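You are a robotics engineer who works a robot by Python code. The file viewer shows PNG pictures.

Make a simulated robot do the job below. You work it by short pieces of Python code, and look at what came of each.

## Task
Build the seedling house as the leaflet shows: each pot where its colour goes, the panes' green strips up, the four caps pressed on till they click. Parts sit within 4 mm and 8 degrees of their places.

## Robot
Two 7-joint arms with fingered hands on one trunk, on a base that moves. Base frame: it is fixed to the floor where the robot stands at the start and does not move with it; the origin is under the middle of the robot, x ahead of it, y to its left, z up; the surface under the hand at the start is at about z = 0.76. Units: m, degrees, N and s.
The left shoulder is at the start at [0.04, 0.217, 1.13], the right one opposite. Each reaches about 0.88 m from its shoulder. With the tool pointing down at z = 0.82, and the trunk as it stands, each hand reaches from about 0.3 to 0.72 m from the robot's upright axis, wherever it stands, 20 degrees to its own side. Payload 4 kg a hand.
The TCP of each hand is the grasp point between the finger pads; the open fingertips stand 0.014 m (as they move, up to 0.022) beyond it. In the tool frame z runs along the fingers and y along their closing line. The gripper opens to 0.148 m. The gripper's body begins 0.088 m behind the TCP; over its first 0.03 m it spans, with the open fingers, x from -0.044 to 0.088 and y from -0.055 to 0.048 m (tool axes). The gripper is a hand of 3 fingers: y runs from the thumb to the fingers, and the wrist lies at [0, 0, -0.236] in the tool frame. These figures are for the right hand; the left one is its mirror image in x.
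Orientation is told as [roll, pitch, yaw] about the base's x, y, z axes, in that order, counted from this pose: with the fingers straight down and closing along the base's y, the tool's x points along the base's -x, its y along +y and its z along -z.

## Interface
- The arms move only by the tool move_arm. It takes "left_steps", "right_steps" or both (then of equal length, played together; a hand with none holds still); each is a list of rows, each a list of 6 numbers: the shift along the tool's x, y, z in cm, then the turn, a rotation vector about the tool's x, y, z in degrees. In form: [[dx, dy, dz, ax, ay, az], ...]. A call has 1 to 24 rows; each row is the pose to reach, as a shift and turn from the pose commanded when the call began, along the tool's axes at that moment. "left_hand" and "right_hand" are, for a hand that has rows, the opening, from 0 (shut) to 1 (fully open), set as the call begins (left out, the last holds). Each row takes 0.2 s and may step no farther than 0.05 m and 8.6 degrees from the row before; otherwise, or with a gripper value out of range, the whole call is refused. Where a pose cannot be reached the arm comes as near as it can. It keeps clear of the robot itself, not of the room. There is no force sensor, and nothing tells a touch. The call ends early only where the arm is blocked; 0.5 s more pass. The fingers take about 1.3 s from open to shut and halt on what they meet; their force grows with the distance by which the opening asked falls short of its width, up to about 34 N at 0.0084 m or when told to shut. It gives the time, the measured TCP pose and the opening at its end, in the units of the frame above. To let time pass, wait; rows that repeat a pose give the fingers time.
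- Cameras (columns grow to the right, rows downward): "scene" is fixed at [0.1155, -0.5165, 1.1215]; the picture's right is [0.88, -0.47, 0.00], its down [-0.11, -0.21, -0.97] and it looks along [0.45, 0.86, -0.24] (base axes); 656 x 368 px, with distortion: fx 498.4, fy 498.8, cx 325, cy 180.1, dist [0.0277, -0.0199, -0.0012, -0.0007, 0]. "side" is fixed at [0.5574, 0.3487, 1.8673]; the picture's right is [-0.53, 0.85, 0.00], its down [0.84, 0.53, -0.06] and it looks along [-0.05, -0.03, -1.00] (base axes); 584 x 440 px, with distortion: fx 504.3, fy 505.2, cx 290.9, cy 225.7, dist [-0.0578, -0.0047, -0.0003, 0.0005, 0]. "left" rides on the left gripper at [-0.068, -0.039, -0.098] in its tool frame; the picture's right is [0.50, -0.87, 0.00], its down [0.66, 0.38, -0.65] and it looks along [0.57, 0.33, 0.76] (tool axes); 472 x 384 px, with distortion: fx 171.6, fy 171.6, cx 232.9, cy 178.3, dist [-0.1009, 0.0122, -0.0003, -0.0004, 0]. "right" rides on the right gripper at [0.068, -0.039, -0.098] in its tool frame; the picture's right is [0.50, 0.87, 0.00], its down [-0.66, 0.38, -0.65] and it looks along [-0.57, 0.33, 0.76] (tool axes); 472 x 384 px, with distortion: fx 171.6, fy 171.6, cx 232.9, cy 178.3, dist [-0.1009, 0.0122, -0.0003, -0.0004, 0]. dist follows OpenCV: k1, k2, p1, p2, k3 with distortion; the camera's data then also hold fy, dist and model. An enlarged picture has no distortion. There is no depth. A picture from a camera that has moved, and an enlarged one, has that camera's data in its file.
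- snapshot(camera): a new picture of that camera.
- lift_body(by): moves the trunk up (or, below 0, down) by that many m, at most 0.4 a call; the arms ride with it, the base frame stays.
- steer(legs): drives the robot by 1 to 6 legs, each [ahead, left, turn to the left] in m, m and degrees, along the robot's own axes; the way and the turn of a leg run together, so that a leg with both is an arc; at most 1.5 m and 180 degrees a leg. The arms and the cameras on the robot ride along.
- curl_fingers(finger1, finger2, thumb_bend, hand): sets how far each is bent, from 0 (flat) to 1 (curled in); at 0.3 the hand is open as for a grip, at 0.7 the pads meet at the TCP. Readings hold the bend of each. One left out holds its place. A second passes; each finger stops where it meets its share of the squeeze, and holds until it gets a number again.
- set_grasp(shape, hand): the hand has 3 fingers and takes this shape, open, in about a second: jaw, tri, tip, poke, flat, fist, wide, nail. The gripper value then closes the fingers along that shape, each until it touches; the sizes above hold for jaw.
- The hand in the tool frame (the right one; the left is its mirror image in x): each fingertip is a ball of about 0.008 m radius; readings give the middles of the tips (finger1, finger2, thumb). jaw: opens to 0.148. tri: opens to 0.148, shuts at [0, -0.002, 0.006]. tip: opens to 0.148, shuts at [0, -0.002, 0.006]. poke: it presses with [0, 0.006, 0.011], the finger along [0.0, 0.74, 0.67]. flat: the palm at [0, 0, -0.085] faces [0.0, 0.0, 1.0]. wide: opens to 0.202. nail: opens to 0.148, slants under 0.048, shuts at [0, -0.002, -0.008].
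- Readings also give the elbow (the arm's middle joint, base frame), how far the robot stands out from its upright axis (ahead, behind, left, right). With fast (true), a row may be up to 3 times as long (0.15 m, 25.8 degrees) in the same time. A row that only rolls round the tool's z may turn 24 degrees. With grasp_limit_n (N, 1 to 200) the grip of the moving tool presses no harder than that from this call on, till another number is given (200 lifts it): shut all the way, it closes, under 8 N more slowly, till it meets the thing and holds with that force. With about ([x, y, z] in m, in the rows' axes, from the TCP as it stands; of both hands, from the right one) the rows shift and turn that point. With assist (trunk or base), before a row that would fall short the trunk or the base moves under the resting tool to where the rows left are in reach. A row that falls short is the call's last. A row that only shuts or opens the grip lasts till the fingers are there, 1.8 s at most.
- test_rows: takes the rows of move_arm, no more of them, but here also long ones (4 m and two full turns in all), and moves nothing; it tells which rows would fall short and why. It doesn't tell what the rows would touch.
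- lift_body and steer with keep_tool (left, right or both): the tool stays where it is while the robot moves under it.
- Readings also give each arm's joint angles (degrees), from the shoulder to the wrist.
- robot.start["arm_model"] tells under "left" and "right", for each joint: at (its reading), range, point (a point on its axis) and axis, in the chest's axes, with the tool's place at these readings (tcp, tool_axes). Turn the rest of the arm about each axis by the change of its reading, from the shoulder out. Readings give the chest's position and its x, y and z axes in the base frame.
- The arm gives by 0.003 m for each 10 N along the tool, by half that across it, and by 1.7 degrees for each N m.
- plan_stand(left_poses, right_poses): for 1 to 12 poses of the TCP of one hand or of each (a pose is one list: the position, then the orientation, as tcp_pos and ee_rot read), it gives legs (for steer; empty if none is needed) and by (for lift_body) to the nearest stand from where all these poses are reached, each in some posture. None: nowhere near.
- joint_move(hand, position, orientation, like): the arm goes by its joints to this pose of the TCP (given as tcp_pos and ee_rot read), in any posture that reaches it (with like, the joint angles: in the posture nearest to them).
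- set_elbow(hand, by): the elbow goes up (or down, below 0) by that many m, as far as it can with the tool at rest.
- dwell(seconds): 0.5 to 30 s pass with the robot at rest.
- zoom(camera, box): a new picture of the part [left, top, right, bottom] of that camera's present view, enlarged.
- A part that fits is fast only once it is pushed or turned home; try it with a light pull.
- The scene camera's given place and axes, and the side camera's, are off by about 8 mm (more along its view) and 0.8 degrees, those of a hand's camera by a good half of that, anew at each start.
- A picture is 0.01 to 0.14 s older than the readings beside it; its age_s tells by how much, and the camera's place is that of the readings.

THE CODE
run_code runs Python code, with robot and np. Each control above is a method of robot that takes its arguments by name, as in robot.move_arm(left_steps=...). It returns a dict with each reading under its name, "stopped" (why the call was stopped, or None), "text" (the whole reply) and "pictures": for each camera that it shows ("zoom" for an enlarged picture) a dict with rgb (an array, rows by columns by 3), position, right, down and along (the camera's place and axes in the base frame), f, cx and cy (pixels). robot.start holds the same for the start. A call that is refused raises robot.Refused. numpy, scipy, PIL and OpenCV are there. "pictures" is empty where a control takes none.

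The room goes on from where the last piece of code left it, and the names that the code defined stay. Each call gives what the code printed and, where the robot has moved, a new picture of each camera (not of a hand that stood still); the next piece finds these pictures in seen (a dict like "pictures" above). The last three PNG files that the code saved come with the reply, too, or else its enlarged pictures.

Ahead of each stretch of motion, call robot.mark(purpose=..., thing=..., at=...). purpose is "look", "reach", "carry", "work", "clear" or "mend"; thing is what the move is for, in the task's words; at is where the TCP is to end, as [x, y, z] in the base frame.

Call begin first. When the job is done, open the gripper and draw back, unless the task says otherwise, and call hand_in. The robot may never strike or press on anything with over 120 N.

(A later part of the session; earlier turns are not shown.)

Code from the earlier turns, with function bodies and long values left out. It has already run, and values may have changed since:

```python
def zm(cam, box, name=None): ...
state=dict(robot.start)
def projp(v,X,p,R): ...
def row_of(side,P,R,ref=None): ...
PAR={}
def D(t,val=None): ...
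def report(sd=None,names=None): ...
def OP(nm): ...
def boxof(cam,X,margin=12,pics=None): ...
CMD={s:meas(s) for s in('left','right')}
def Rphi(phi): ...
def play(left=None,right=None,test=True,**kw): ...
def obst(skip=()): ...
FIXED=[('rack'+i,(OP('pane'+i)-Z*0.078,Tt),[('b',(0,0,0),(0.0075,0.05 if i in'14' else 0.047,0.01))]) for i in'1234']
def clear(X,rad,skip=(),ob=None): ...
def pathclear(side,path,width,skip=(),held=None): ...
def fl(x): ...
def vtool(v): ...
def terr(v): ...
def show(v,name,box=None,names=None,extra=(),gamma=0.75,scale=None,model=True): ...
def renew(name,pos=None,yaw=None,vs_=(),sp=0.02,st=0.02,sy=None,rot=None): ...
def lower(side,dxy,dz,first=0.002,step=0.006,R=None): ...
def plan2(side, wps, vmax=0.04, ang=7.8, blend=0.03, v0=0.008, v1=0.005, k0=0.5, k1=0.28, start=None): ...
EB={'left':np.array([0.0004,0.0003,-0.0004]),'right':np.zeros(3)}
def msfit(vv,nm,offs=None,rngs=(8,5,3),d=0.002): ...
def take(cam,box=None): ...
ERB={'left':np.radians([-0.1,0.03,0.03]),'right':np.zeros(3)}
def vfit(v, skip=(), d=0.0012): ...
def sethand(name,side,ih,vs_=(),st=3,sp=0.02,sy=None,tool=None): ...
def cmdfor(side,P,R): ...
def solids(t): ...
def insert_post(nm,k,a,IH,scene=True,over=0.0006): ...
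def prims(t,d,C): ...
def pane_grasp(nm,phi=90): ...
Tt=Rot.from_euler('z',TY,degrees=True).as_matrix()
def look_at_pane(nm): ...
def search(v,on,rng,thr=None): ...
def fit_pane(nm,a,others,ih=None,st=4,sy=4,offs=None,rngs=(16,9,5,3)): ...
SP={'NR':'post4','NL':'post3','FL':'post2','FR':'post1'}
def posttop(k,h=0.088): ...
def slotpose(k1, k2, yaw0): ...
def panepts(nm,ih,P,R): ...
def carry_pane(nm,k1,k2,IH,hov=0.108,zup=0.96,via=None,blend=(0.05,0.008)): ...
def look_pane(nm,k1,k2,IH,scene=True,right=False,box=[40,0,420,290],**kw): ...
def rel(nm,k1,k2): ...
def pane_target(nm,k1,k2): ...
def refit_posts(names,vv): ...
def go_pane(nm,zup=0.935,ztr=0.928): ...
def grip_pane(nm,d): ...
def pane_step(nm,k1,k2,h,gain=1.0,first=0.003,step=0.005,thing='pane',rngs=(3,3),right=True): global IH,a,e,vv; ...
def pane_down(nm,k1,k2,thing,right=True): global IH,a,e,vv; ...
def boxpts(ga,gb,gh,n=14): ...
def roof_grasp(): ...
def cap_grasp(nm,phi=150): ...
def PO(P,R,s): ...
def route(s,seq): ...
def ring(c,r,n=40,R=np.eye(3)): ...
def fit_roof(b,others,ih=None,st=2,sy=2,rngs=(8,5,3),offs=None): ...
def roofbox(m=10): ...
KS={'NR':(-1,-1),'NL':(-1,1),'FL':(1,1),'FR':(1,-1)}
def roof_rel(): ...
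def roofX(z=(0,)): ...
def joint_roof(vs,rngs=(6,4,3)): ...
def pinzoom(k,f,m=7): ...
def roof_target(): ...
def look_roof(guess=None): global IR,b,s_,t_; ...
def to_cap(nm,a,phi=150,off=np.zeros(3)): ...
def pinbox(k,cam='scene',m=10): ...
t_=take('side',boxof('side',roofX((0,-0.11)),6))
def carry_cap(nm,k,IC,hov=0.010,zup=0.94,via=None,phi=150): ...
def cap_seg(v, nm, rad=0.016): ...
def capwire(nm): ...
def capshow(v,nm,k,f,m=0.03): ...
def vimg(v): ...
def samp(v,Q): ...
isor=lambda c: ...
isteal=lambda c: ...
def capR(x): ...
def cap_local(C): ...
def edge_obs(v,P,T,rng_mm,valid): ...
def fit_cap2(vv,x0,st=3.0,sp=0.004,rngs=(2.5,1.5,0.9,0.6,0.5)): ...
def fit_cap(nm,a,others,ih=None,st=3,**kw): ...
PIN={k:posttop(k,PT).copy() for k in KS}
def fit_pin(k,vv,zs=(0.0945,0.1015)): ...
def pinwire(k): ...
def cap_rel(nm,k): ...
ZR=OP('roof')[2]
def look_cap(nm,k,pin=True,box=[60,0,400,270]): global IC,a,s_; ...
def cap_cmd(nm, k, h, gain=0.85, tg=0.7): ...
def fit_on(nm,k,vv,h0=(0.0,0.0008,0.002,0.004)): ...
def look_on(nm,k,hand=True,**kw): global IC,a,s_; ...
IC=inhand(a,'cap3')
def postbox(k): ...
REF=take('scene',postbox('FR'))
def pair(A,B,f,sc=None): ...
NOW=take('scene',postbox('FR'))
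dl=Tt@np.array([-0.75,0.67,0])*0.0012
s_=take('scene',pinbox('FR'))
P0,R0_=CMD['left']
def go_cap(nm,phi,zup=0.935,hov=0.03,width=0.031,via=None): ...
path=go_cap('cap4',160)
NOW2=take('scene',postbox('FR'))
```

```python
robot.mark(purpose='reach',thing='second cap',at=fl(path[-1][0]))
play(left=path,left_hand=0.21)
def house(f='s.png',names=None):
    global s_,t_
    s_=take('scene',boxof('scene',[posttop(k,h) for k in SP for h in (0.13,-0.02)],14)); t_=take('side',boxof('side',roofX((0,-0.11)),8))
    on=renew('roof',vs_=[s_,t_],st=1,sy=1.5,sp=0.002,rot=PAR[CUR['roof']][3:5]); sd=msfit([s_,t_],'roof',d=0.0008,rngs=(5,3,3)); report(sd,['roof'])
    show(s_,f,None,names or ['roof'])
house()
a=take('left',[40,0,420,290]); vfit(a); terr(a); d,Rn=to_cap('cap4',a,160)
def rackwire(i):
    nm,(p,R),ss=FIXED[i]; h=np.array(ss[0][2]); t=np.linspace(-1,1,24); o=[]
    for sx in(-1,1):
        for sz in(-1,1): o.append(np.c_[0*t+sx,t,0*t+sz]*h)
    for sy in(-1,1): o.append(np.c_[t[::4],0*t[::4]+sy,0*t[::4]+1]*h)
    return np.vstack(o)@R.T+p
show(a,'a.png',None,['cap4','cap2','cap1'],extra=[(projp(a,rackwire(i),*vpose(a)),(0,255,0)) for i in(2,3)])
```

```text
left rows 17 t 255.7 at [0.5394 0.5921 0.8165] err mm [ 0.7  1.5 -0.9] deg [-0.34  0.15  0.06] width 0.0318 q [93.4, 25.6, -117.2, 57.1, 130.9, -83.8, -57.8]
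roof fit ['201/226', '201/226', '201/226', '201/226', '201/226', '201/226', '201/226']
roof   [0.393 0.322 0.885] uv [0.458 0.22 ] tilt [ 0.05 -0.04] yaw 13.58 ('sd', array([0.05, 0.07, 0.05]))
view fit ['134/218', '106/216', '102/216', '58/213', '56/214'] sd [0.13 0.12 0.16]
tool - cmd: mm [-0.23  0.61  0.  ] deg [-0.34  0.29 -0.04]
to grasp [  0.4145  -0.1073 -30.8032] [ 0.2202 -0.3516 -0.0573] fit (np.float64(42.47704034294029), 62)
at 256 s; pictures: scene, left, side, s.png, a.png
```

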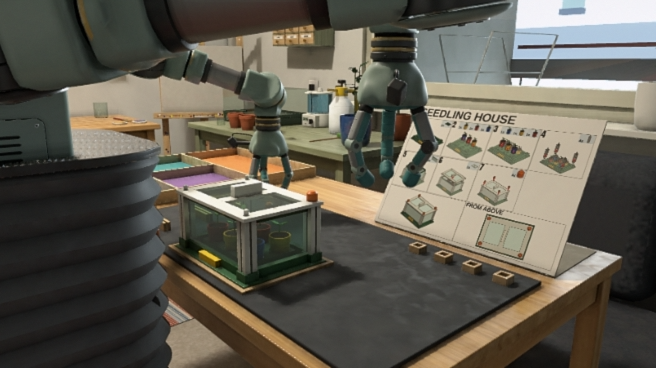

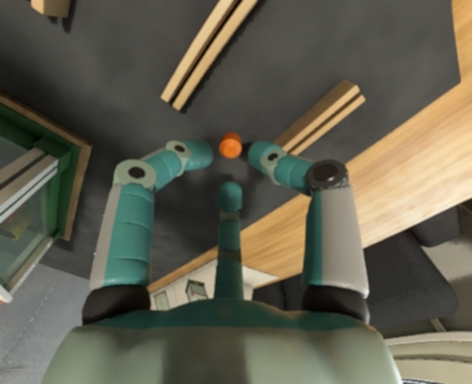

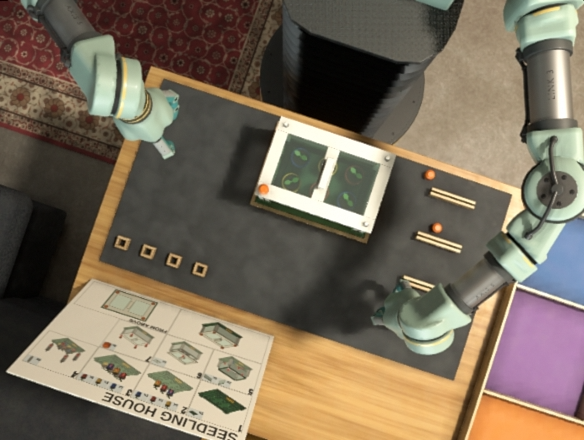

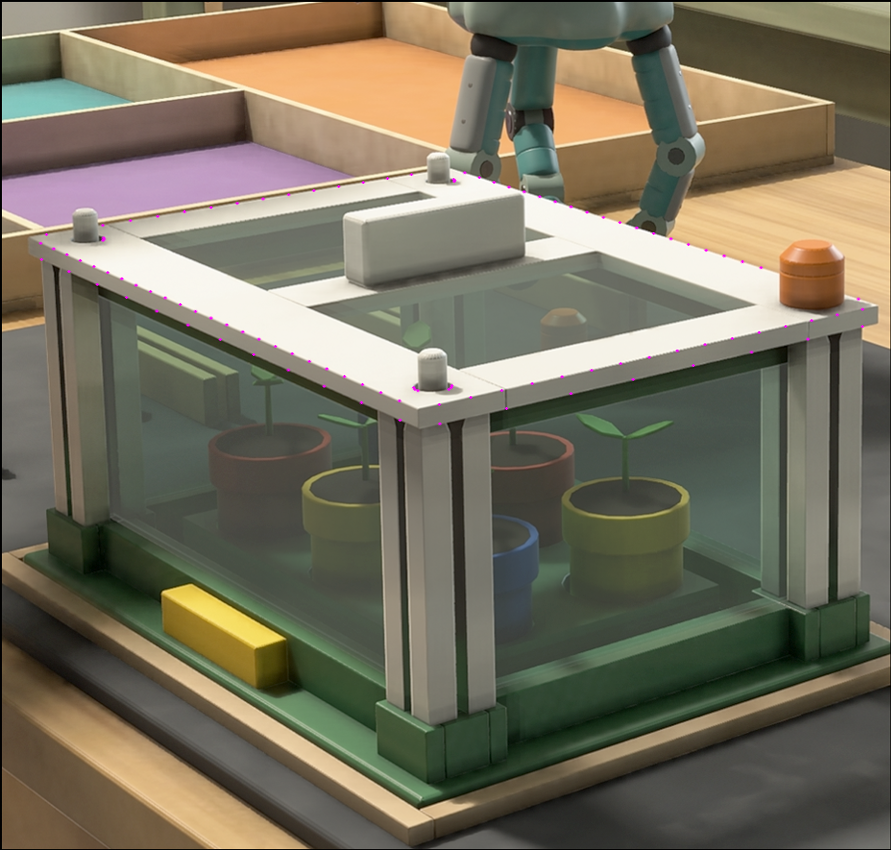

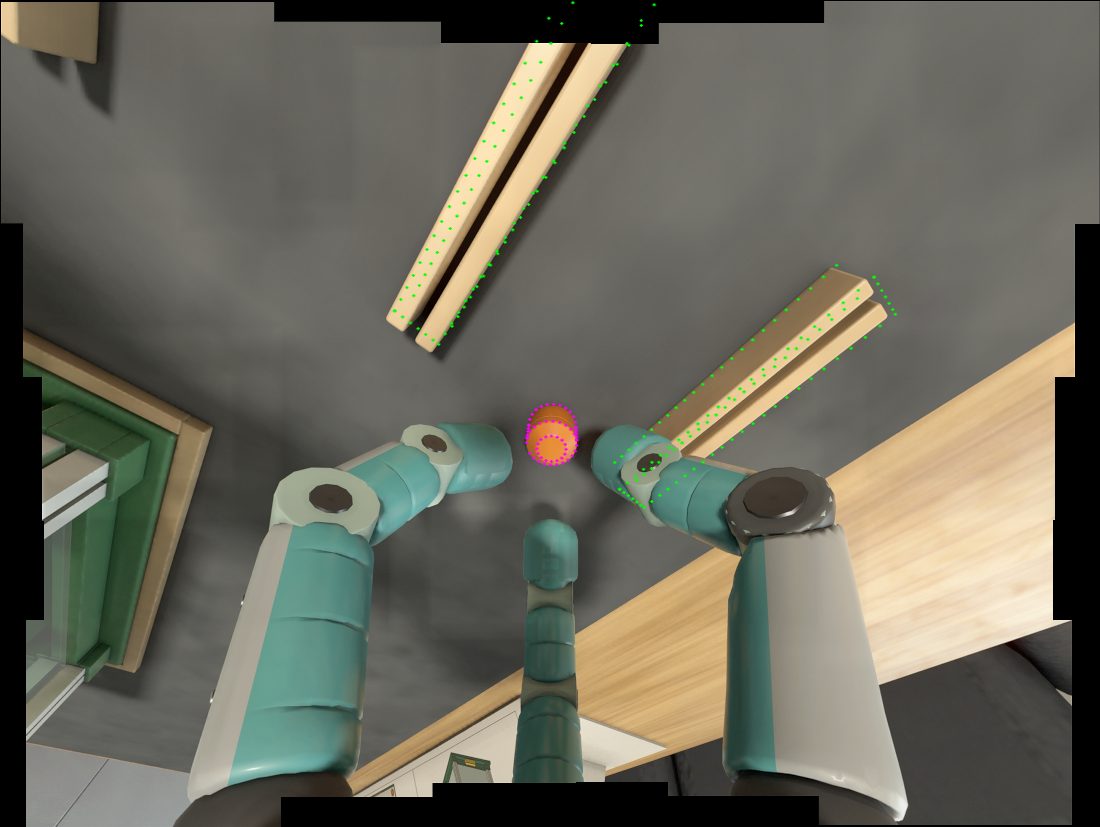

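```python
def grip_cap(nm,phi,d,Rn,thing):
    global a,IC
    P0,R0_=CMD['left']; Pe=P0+d*[0.8,0.8,1]-Z*0.0004
    pl=plan2('left',[(np.r_[Pe[:2],P0[2]-0.010],Rn),(Pe,Rn)],blend=0.003,v0=0.005,k0=0.4,v1=0.0025,k1=0.35,vmax=0.012)
    robot.mark(purpose='reach',thing=thing,at=fl(Pe)); play(left=pl)
    a=take('left',[40,0,420,290]); vfit(a); terr(a); d,_=to_cap(nm,a,phi)
    assert np.linalg.norm(d)<0.003
    P0,R0_=CMD['left']; play(left=[(P0+d*[0.6,0.6,1.0],R0_)]*3,left_hand=0.095); print(state['left_fingertips'])
    a=take('left',[40,0,420,290]); vfit(a,[nm]); terr(a); P,R=vtool(a)
    IC=(R.T@(OP(nm)+Z*0.0006-P),R.T); print('in hand (from the mat)',IC[0]*1000)
    IC=(np.r_[0.0007,0.0004,IC[0][2]],np.diag([-1,1,-1.])); sethand(nm,'left',IC,vs_=[a],tool=(P,R))
    Cw,Rc=vpose(a); q=projp(a,OP(nm)[None]+Z*0.009,Cw,Rc)[0]
    show(a,'a.png',[int(q[0]-200),int(q[1]-160),int(q[0]+200),int(q[1]+160)],[],extra=[(projp(a,capwire(nm),Cw,Rc),(255,0,255))])
grip_cap('cap4',160,d,Rn,'second cap')
```

```text
left rows 6 t 257.2 at [0.5402 0.5926 0.786 ] err mm [ 1.2  2.  -0.3] deg [-0.12  0.25  0.06] width 0.0318 q [90.5, 24.4, -118.6, 54.8, 129.4, -80.0, -60.0]
view fit ['75/119', '69/117', '68/117', '66/119', '64/119'] sd [0.12 0.14 0.17]
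tool - cmd: mm [0.06 1.19 0.39] deg [-0.02  0.06  0.09]
to grasp [-0.3308 -0.5183  0.0098] [-0.2545  0.1224 -0.1481] fit (np.float64(36.02913688101578), 55)
left rows 3 t 258.9 at [0.5394 0.5906 0.7869] err mm [0.5 0.4 0.6] deg [-0.06  0.15  0.06] width 0.0196 q [90.6, 24.4, -118.6, 55.2, 129.3, -79.9, -59.8]
[[-0.0127, 0.007, 0.0049], [0.0124, 0.0074, 0.0055], [-0.0007, -0.0162, 0.0052]]
view fit ['42/66', '37/63', '37/63', '36/63', '19/66'] sd [0.48 0.26 0.33]
tool - cmd: mm [-0.04  0.42  0.93] deg [-0.01  0.05  0.05]
in hand (from the mat) [-0.0781 -0.4354 19.7365]
at 259 s; pictures: scene, left, side, a.png
```

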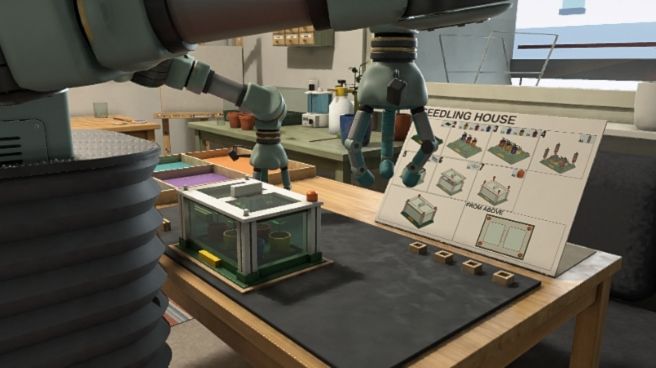

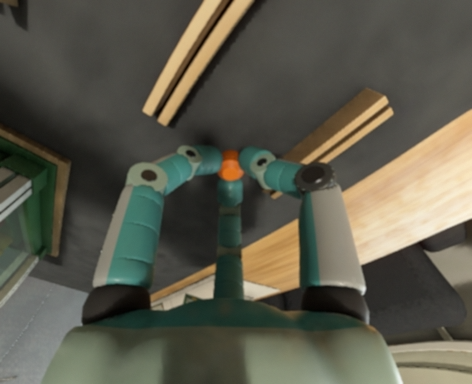

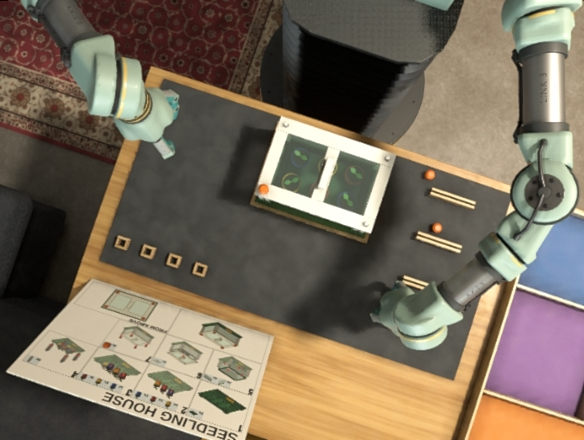

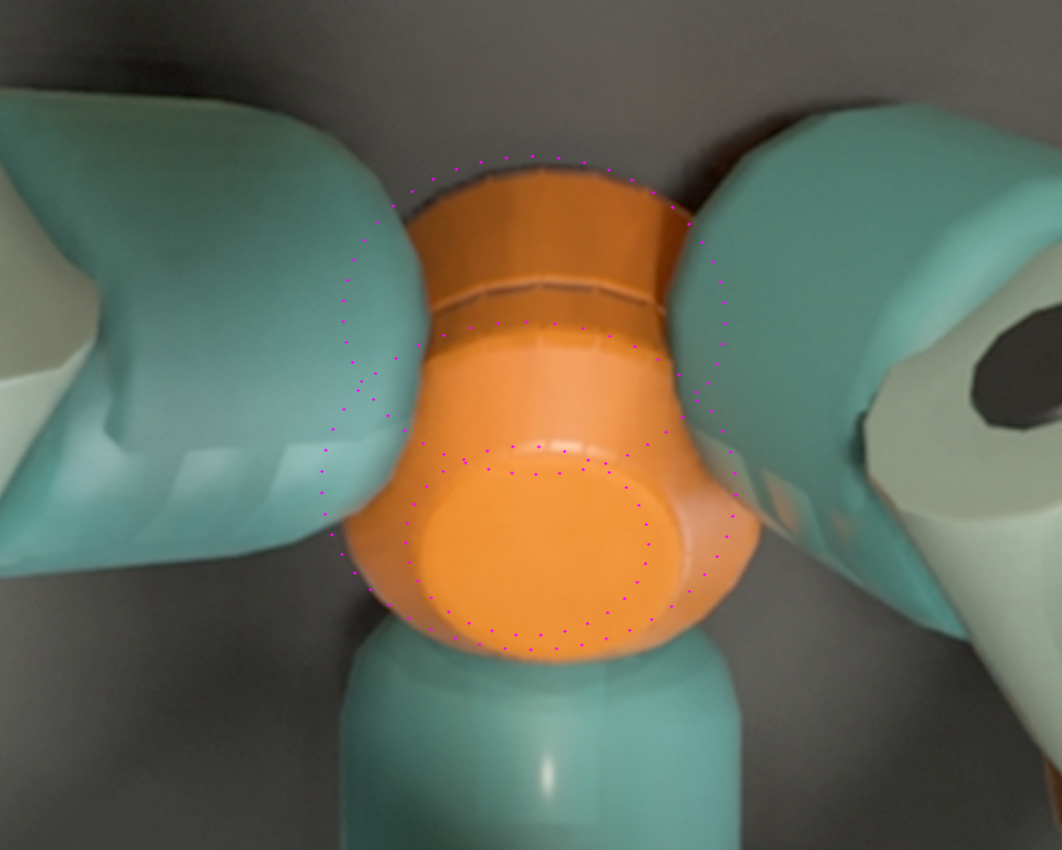

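```python
EB['left']=np.array([-0.0005,0.0005,0.0007]); ERB['left']=np.radians([-0.22,0.18,0.08])
IC=(np.array([0.0014,-0.0003,0.019]),IC[1])
pr,Rr=opose(PAR[CUR['roof']])
for k in('FL','NL','NR'):
    h=pr+Rr@[KS[k][0]*D('roof')['ha'],KS[k][1]*D('roof')['hb'],0]; PIN[k][:2]=(PIN[k][:2]+h[:2])/2
def carry_cap(nm,k,IC,hov=0.011,zup=0.942,via=None,phi=150):
    P0,Rc_=CMD['left']; R=Rphi(phi); P=PIN[k]+Z*hov-R@IC[0]; Pt,Rt=cmdfor('left',P,R)
    wps=[(np.r_[P0[:2],zup],Rc_)]+(via or [])+[(np.r_[Pt[:2],zup],Rt),(Pt,Rt)]
    path=plan2('left',wps,blend=[0.05]+[0.04]*len(via or [])+[0.012],v0=0.007,k0=0.5,v1=0.004,k1=0.33,vmax=0.042)
    ob=obst([nm,'mat']); print('rows',len(path),min([pathclear('left',[p],0.018,[nm,'mat']) for p in path[1:-3]]),'cap',[clear(ring(P_+R_@IC[0],0.01,8),0.0,ob=ob)[0] for P_,R_ in path]); return path,Pt
path,tg=carry_cap('cap4','FL',IC,phi=158)
robot.mark(purpose='carry',thing='second cap',at=fl(tg-Z*0.021))
play(left=path); print(state['left_fingertips']); look_cap('cap4','FL')
```

```text
rows 15 (0.0211, 'rack4') cap [0.0233, 0.0236, 0.0346, 0.065, 0.1034, 0.1343, 0.0984, 0.0645, 0.0442, 0.0343, 0.0288, 0.0281, 0.0225, 0.0166, 0.0124]
left rows 15 t 262.3 at [0.4333 0.4388 0.9244] err mm [ 0.1 -0.3 -0.2] deg [-0.34  0.32  0.28] width 0.0198 q [114.9, 25.5, -122.3, 101.3, 131.7, -79.2, -23.9]
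[[-0.0123, 0.0071, 0.005], [0.0124, 0.0074, 0.0055], [-0.0007, -0.0162, 0.0052]]
view fit ['191/261', '191/261', '191/261', '171/262', '139/263'] sd [0.12 0.12 0.08]
tool - cmd: mm [-0.57 -0.18  0.61] deg [-0.22  0.25  0.28]
cap4 fit ['112', '112', '111', '77', '71'] [79, 71] uvz [0.5251 0.3247 0.908 ] in hand: grip point [ 0.7103 -0.8877  3.4511] axis [0.05 0.04]
pin FL moved [-0.2178 -0.0797] [23, 24] vs socket [ 0.3145 -0.4138]
  cap - pin (u,v) mm [-0.46  0.26] bottom above pin top 12.7, above roof 23.0 tilt [ 0.1 -0.1]
at 262 s; pictures: scene, left, side, s.png, a.png
```

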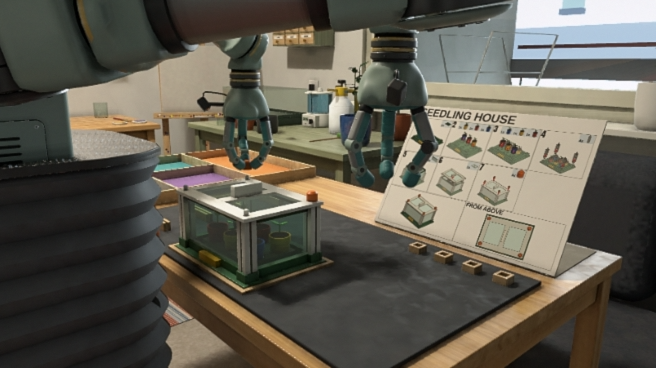

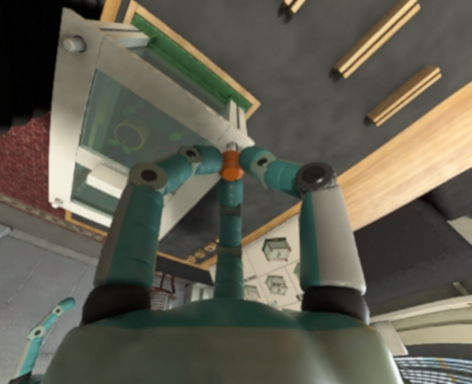

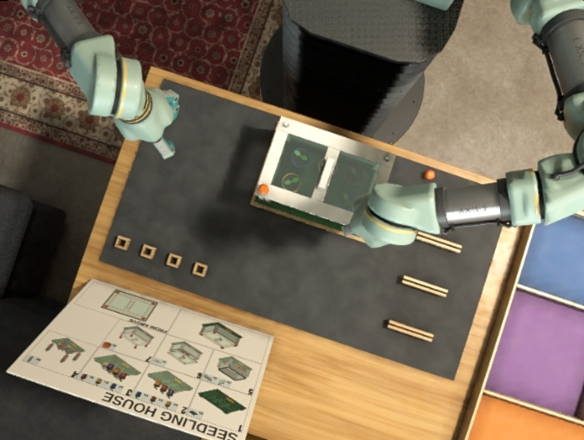

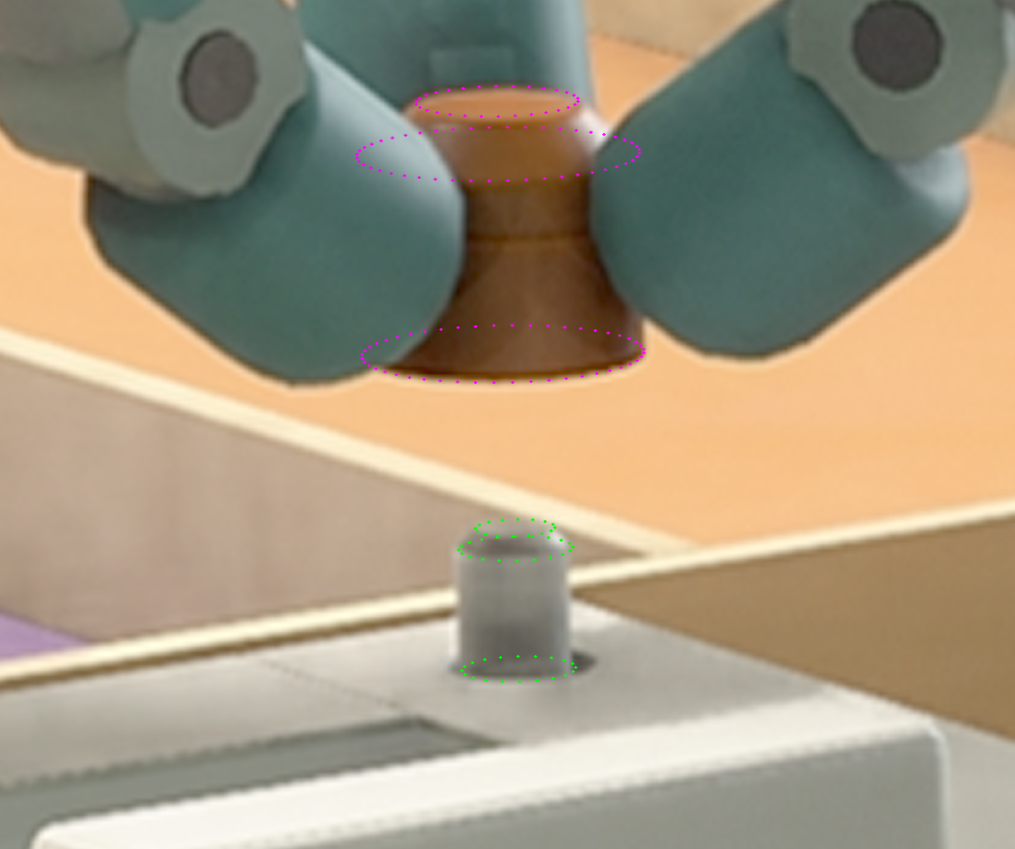

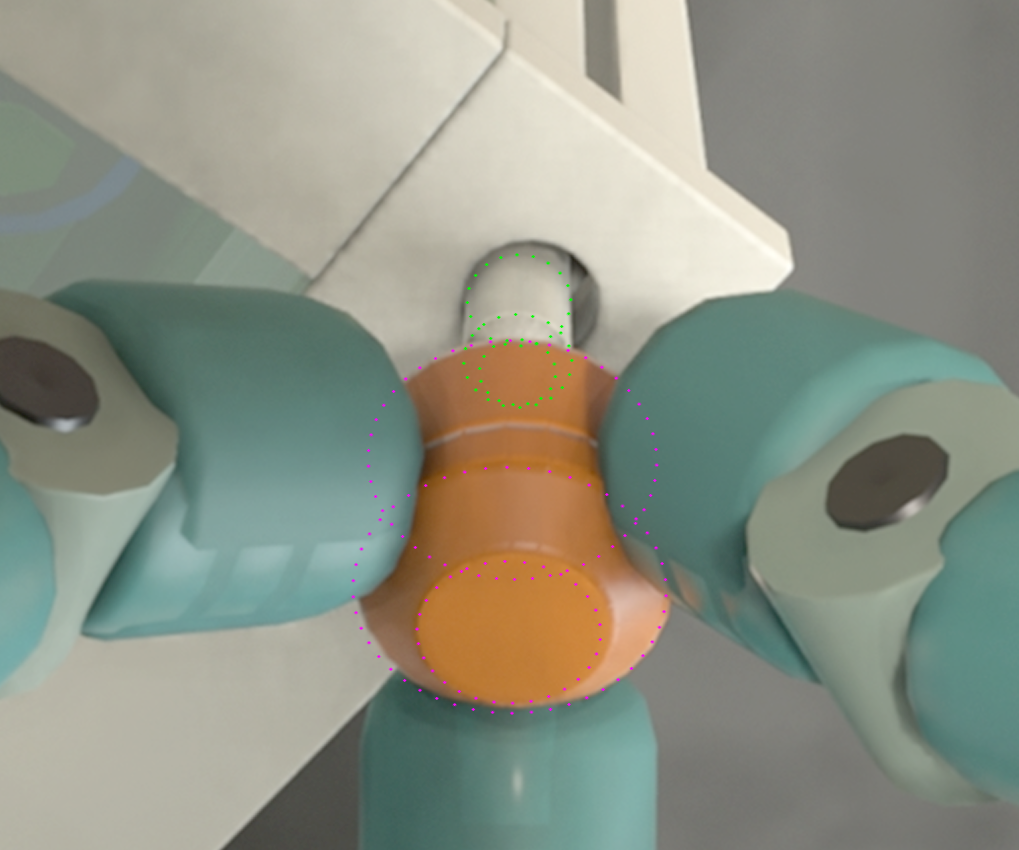

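```python
Pt,Rt=cap_cmd('cap4','FL',0.003,gain=0.6,tg=0.5); P0,R0_=CMD['left']; print(Tt.T@(Pt-P0)*1000)
path=lower('left',Pt-P0,P0[2]-Pt[2],first=0.0035,step=0.0035,R=Rt)
play(left=path); look_cap('cap4','FL',pin=False)
```

```text
[ 0.2632 -0.1461 -9.6599]
left rows 3 t 263.6 at [0.4341 0.44   0.9154] err mm [0.6 1.1 0.4] deg [-0.31  0.37  0.34] width 0.0198 q [113.8, 25.5, -122.5, 101.3, 130.3, -78.5, -23.8]
view fit ['182/228', '181/228', '180/228', '167/228', '133/231'] sd [0.11 0.12 0.08]
tool - cmd: mm [-0.33  0.27  0.77] deg [-0.23  0.28  0.31]
cap4 fit ['104', '104', '103', '103', '103'] [74, 69] uvz [0.5258 0.3249 0.8984] in hand: grip point [ 0.7452 -0.8589  3.5628] axis [0.04 0.26]
  cap - pin (u,v) mm [0.19 0.5 ] bottom above pin top 3.0, above roof 13.4 tilt [-0.  -0.2]
at 264 s; pictures: scene, left, side, s.png, a.png
```

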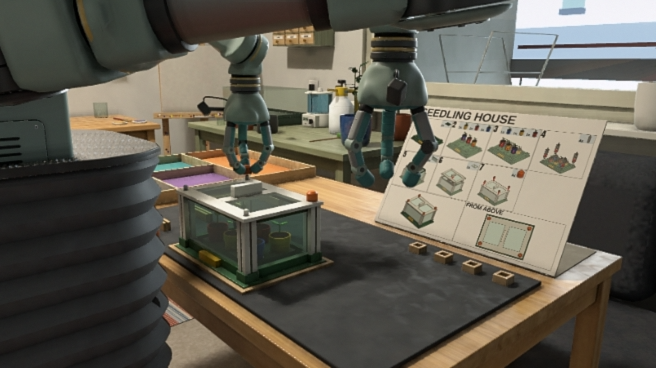

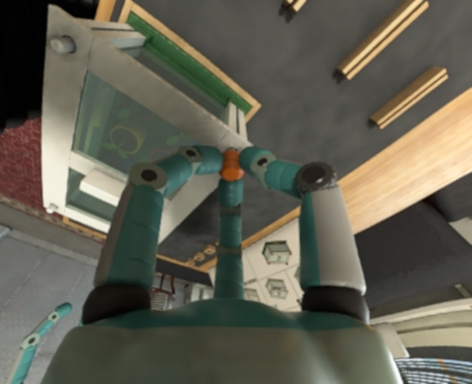

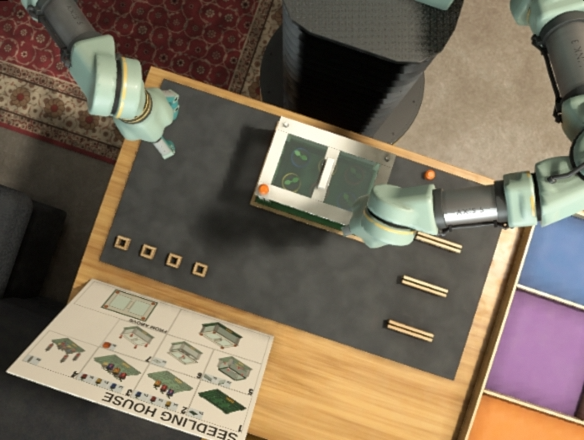

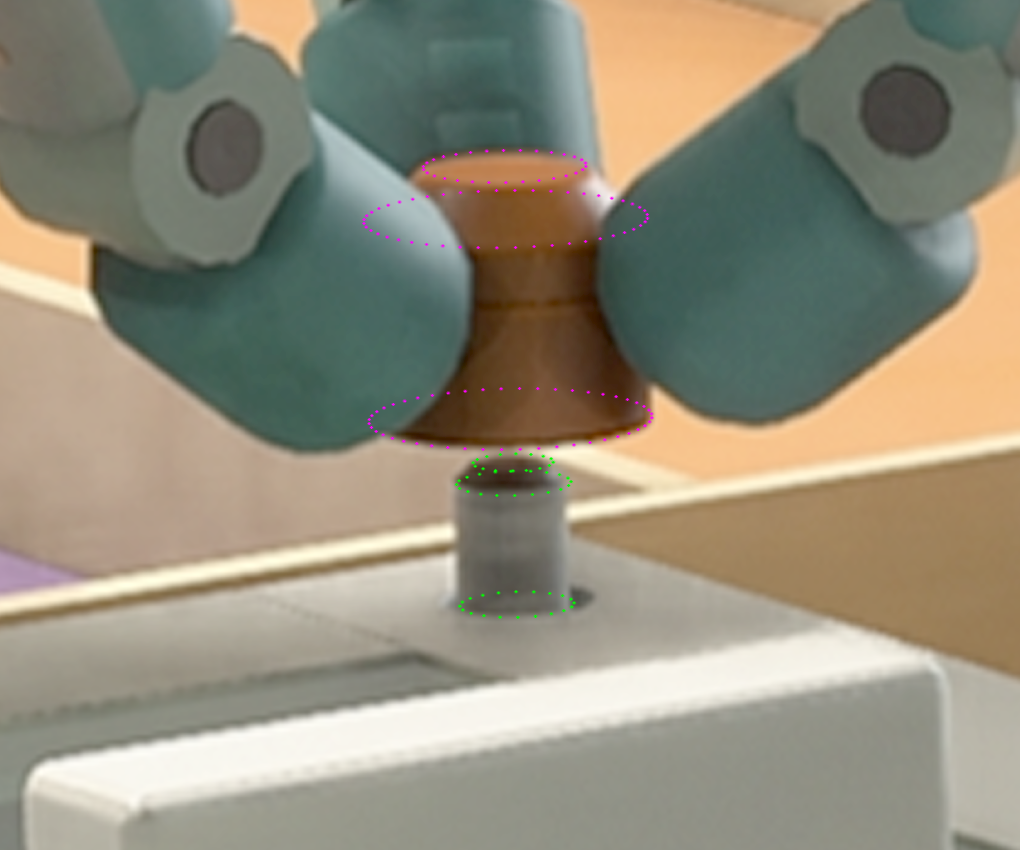

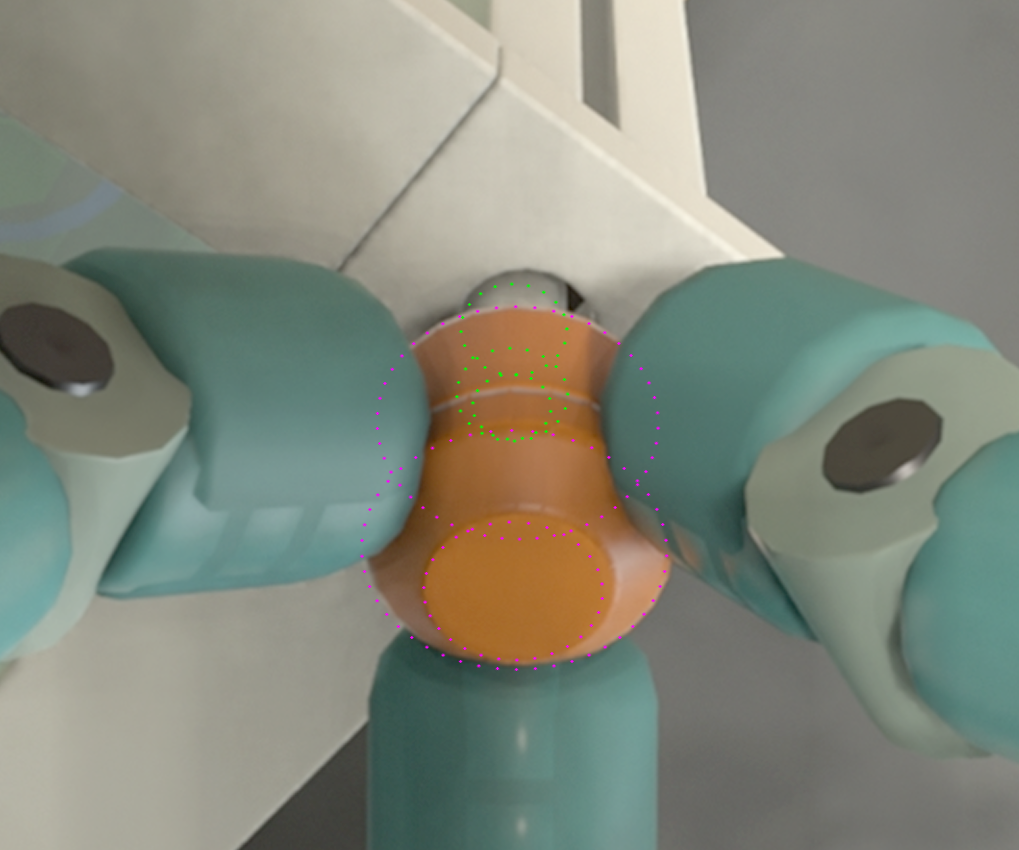

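```python
def slide_on(nm,k,thing):
    p=OP(nm); P0,R0_=CMD['left']; dl=(PIN[k]-p)*0.7; dz=p[2]-(ZR+0.0005)
    path=lower('left',dl,dz,first=0.002,step=0.003)
    robot.mark(purpose='carry',thing=thing,at=fl(path[-1][0])); play(left=path)
    look_on(nm,k,h0=(0,0.0008,0.002,0.004))
    assert OP(nm)[2]-ZR<0.002
def press(nm,k,thing,hs=(0.003,0.006,0.0085,0.0105,0.0115)):
    P0,R0_=CMD['left']; robot.mark(purpose='work',thing=thing+': press on till it clicks',at=fl(P0))
    play(left=[(P0-Z*h,R0_) for h in hs]); print(state['left_fingertips']); look_on(nm,k,h0=(-0.0005,0.0005))
slide_on('cap4','FL','second cap'); PSEAT=CMD['left'][0].copy(); press('cap4','FL','second cap')
```

```text
left rows 5 t 265.2 at [0.4333 0.4395 0.9046] err mm [-0.2  0.9  2.4] deg [-0.28  0.3   0.35] width 0.0198 q [112.5, 25.5, -122.7, 101.6, 128.5, -77.5, -23.4]
view fit ['166/214', '164/214', '160/215', '154/214', '148/216'] sd [0.12 0.13 0.08]
tool - cmd: mm [-0.87  0.27  2.2 ] deg [-0.19  0.24  0.3 ]
cap4 fit ['114 (1.9)', '113 (2.0)', '103 (1.2)', '78 (3.7)'] [84, 67]
  cap - pin (u,v) mm [-0.07  0.3 ] bottom above pin top -8.4, above roof 1.9 tilt [-1.2 -0.2]
  in hand: bottom [ 1.0866 -1.0855 17.3536]
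left rows 5 t 266.7 at [0.434  0.4378 0.9004] err mm [ 0.5 -0.8  9.7] deg [-0.32 -0.    0.31] width 0.0217 q [111.7, 25.4, -122.5, 101.0, 127.7, -77.2, -23.5]
[[-0.0117, 0.0063, 0.004], [0.011, 0.0072, 0.0036], [0.0005, -0.0147, 0.0044]]
view fit ['159/205', '154/204', '127/203', '49/203', '43/186'] sd [0.12 0.13 0.09]
tool - cmd: mm [ 0.15 -0.09 10.02] deg [-0.24 -0.15  0.31]
cap4 fit ['112 (0.9)', '110 (0.8)'] [80, 66]
  cap - pin (u,v) mm [ 0.55 -0.19] bottom above pin top -9.5, above roof 0.9 tilt [-1.2 -1.6]
  in hand: bottom [ 0.6826 -1.075  14.7625]
at 267 s; pictures: scene, left, side, s.png, a.png
```

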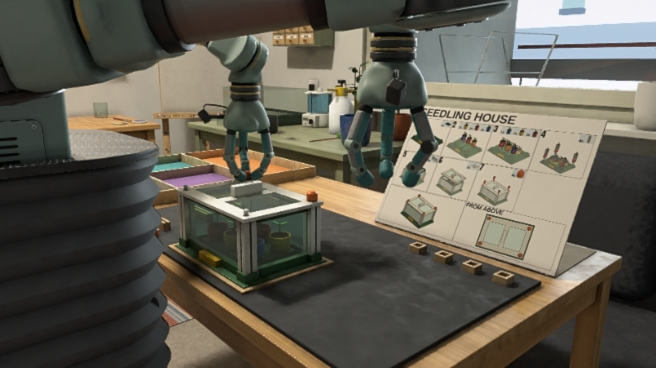

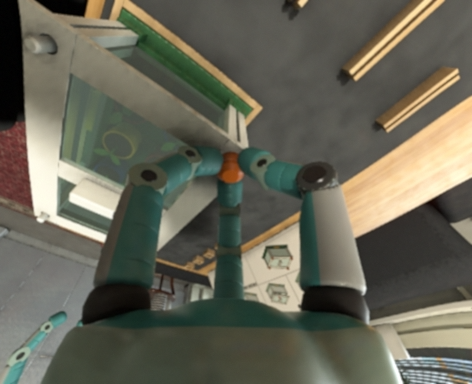

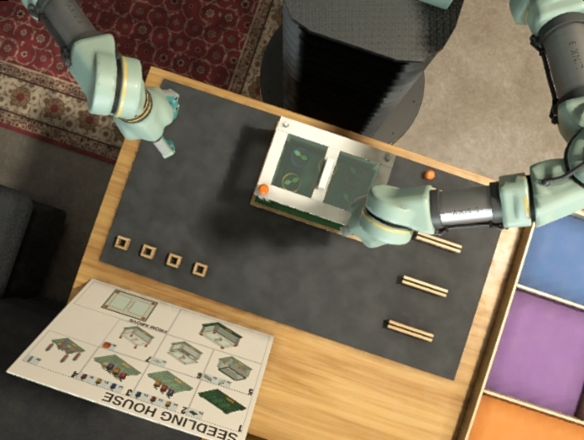

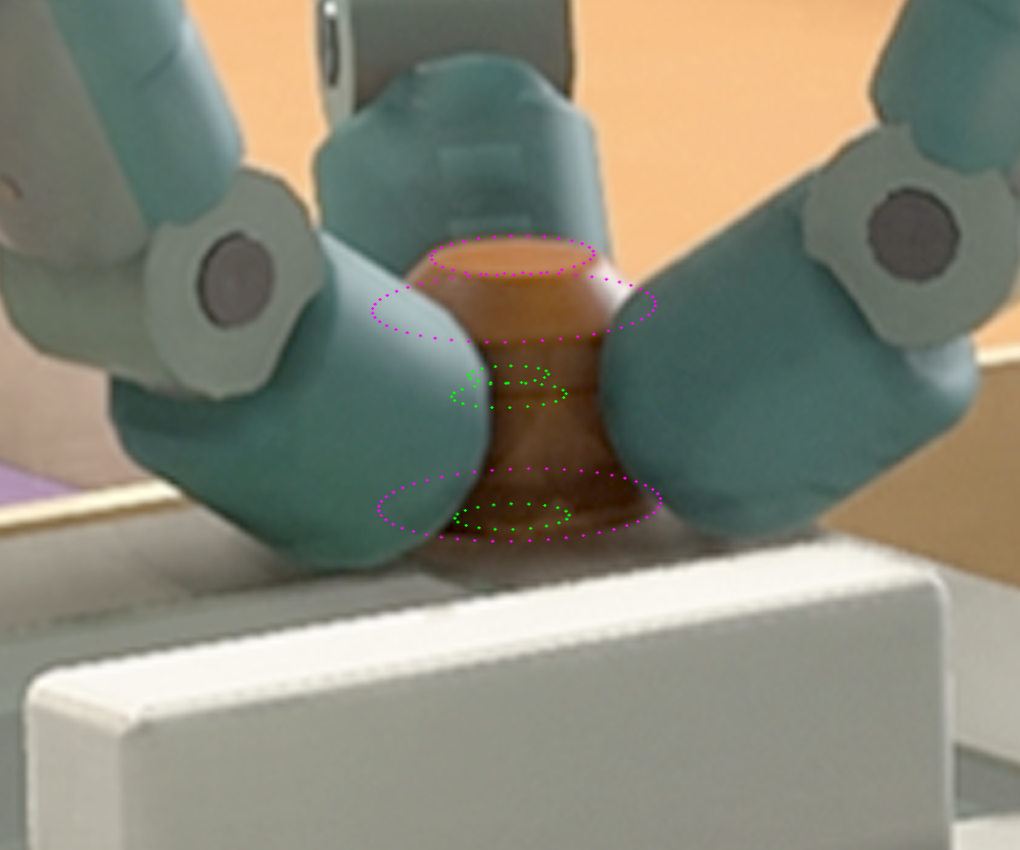

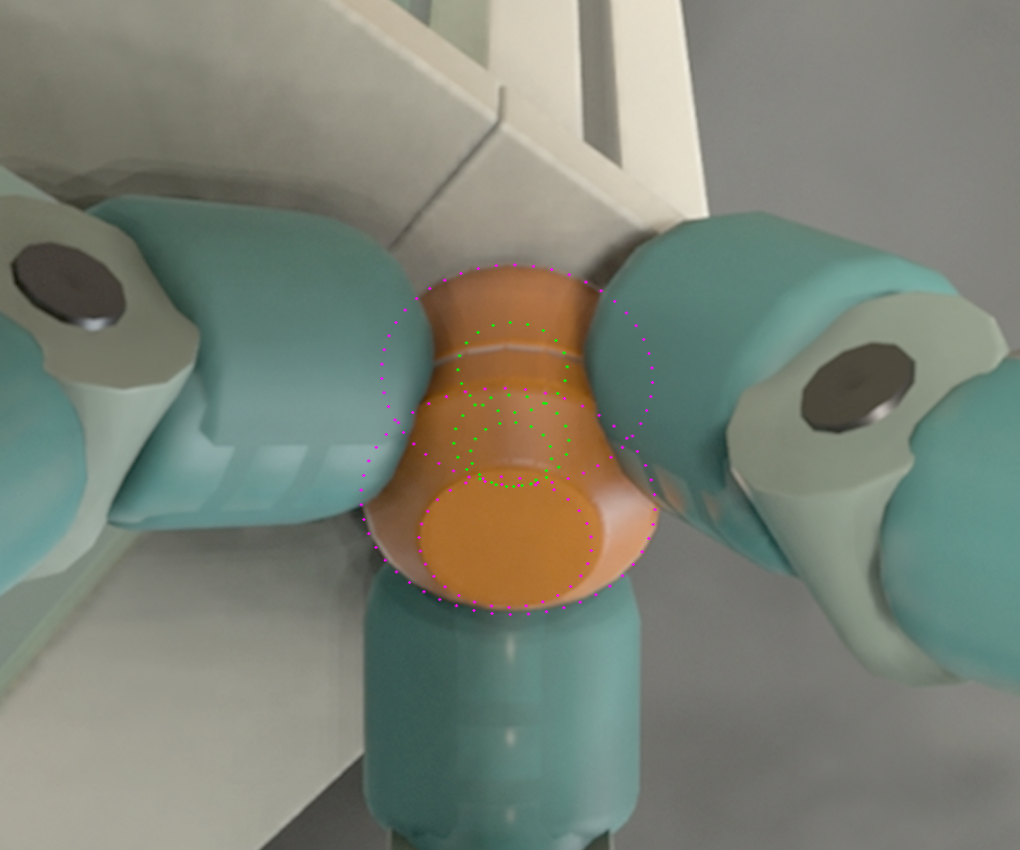

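```python
def pull(nm,k,thing,h=0.014):
    global REF,NOW,A0,a
    REF=take('scene',postbox(k)); P0,R0_=CMD['left']; zm('left',[170,85,290,205],'z0.png')
    robot.mark(purpose='work',thing=thing+': light pull to check it',at=fl(P0+Z*h))
    play(left=[(P0+Z*h*f,R0_) for f in(0.3,0.58,0.8,0.92,1)]); print(state['left_fingertips'])
    NOW=take('scene',postbox(k)); s_=take('scene',pinbox(k)); capshow(s_,nm,k,'s.png'); pair(REF,NOW,'p.png'); zm('left',[170,85,290,205],'z1.png')
pull('cap4','FL','second cap')
```

```text
left rows 5 t 268.3 at [0.4328 0.4404 0.9044] err mm [-0.7  1.8 -0.2] deg [-0.36  0.31  0.32] width 0.0209 q [112.5, 25.7, -122.4, 101.7, 128.6, -77.8, -23.2]
[[-0.0117, 0.0063, 0.004], [0.0127, 0.0061, 0.0029], [0.0005, -0.0147, 0.0044]]
at 268 s; pictures: scene, left, side, s.png, p.png, z1.png
```

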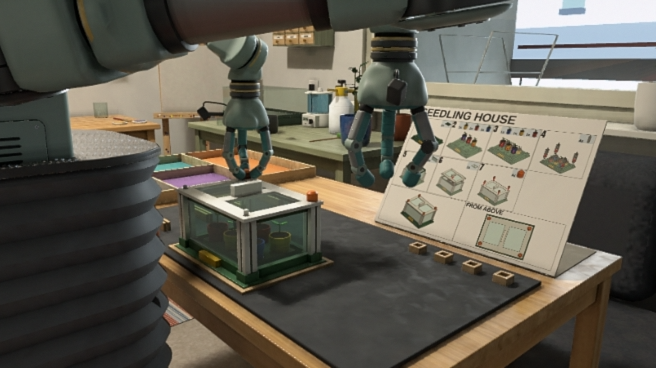

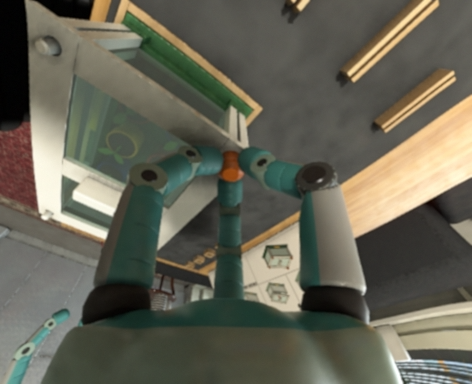

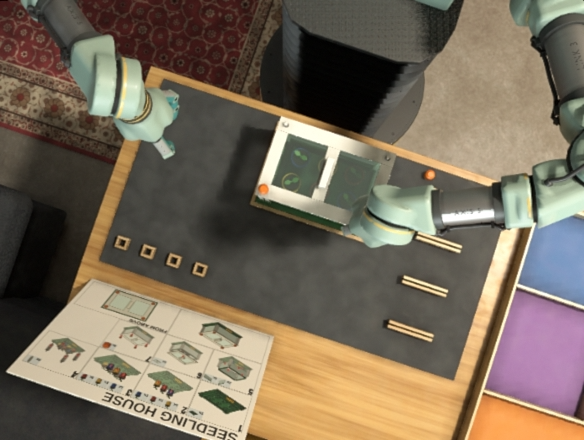

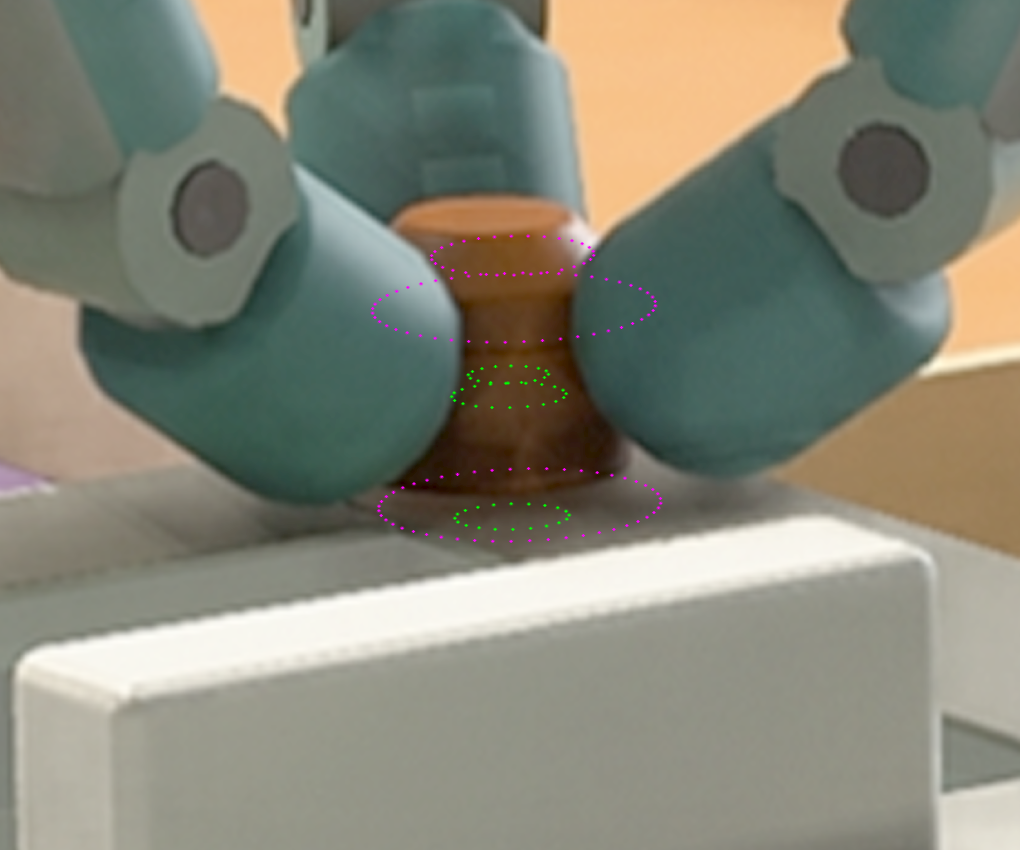

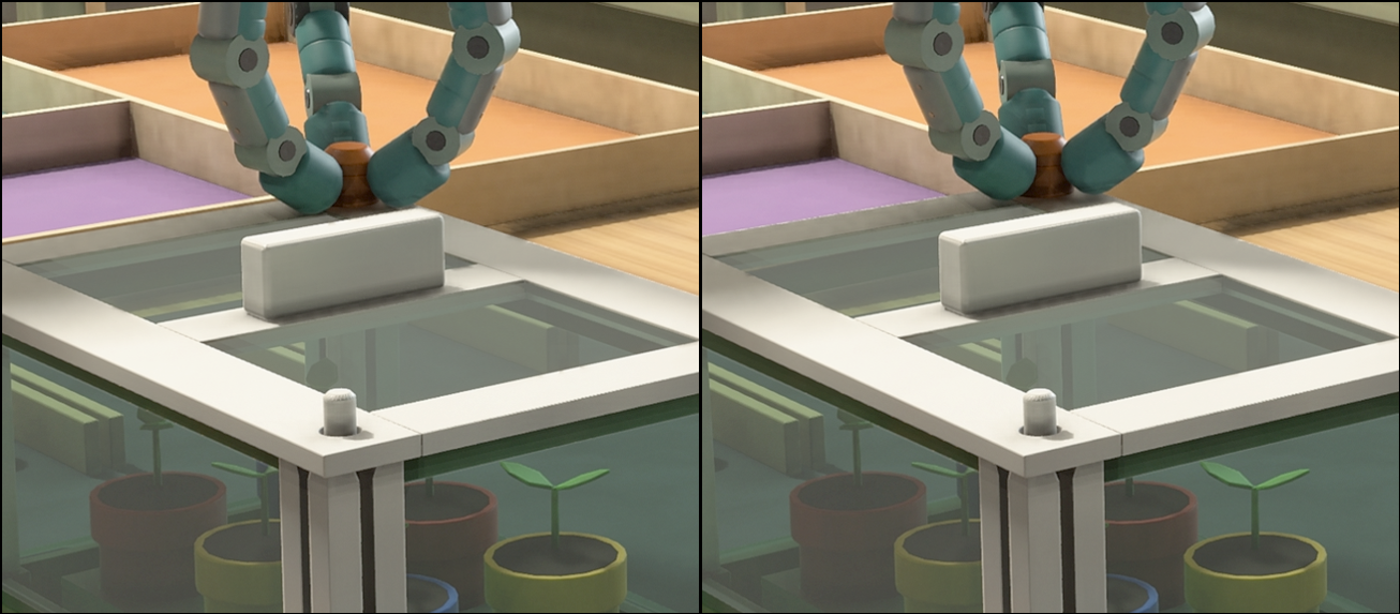

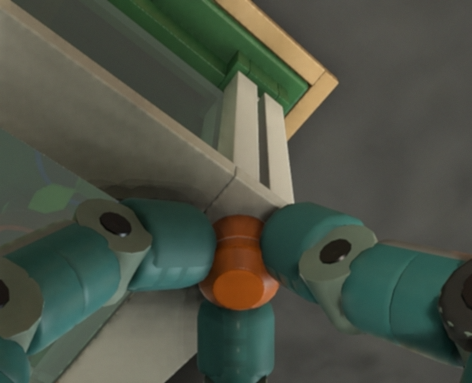

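```python
def setback(thing,dl=np.zeros(3),h=0.0055):
    P0,R0_=CMD['left']; robot.mark(purpose='work',thing=thing+': set back home',at=fl(P0-Z*h))
    play(left=[(P0+dl-Z*h*0.5,R0_),(P0+dl-Z*h,R0_)])
setback('second cap',Tt@np.array([0.75,-0.66,0])*0.001)
NOW2=take('scene',postbox('FL')); pair(REF,NOW2,'p.png')
renew('cap4',np.r_[PIN['FL'][:2],ZR+0.0005],0.0,rot=np.zeros(2))
CZ=0.0146
path=go_cap('cap1',168)
print(robot.test_rows(left_steps=[row_of('left',*p) for p in path])['text'])
```

```text
left rows 2 t 269.3 at [0.4343 0.4395 0.9018] err mm [-0.1  1.4  2.6] deg [-0.26  0.19  0.31] width 0.0208 q [112.0, 25.6, -122.4, 101.5, 128.0, -77.5, -23.3]
13 [(-0.0026, 'roof'), (0.0014, 'cap4'), (0.009, 'cap4'), (0.0144, 'cap4'), (0.0308, 'cap4'), (0.0403, 'roof'), (0.056, 'roof'), (0.0692, 'roof'), (0.0613, 'roof'), (0.0513, 'roof'), (0.0406, 'cap1'), (0.0281, 'cap1'), (0.0201, 'cap1')]
every row is in reach
left fingertips at the last pose, as now bent (base frame): [[0.243, 0.505, 0.814], [0.267, 0.506, 0.814], [0.254, 0.528, 0.814]]
at 269 s; pictures: scene, left, side, p.png
```

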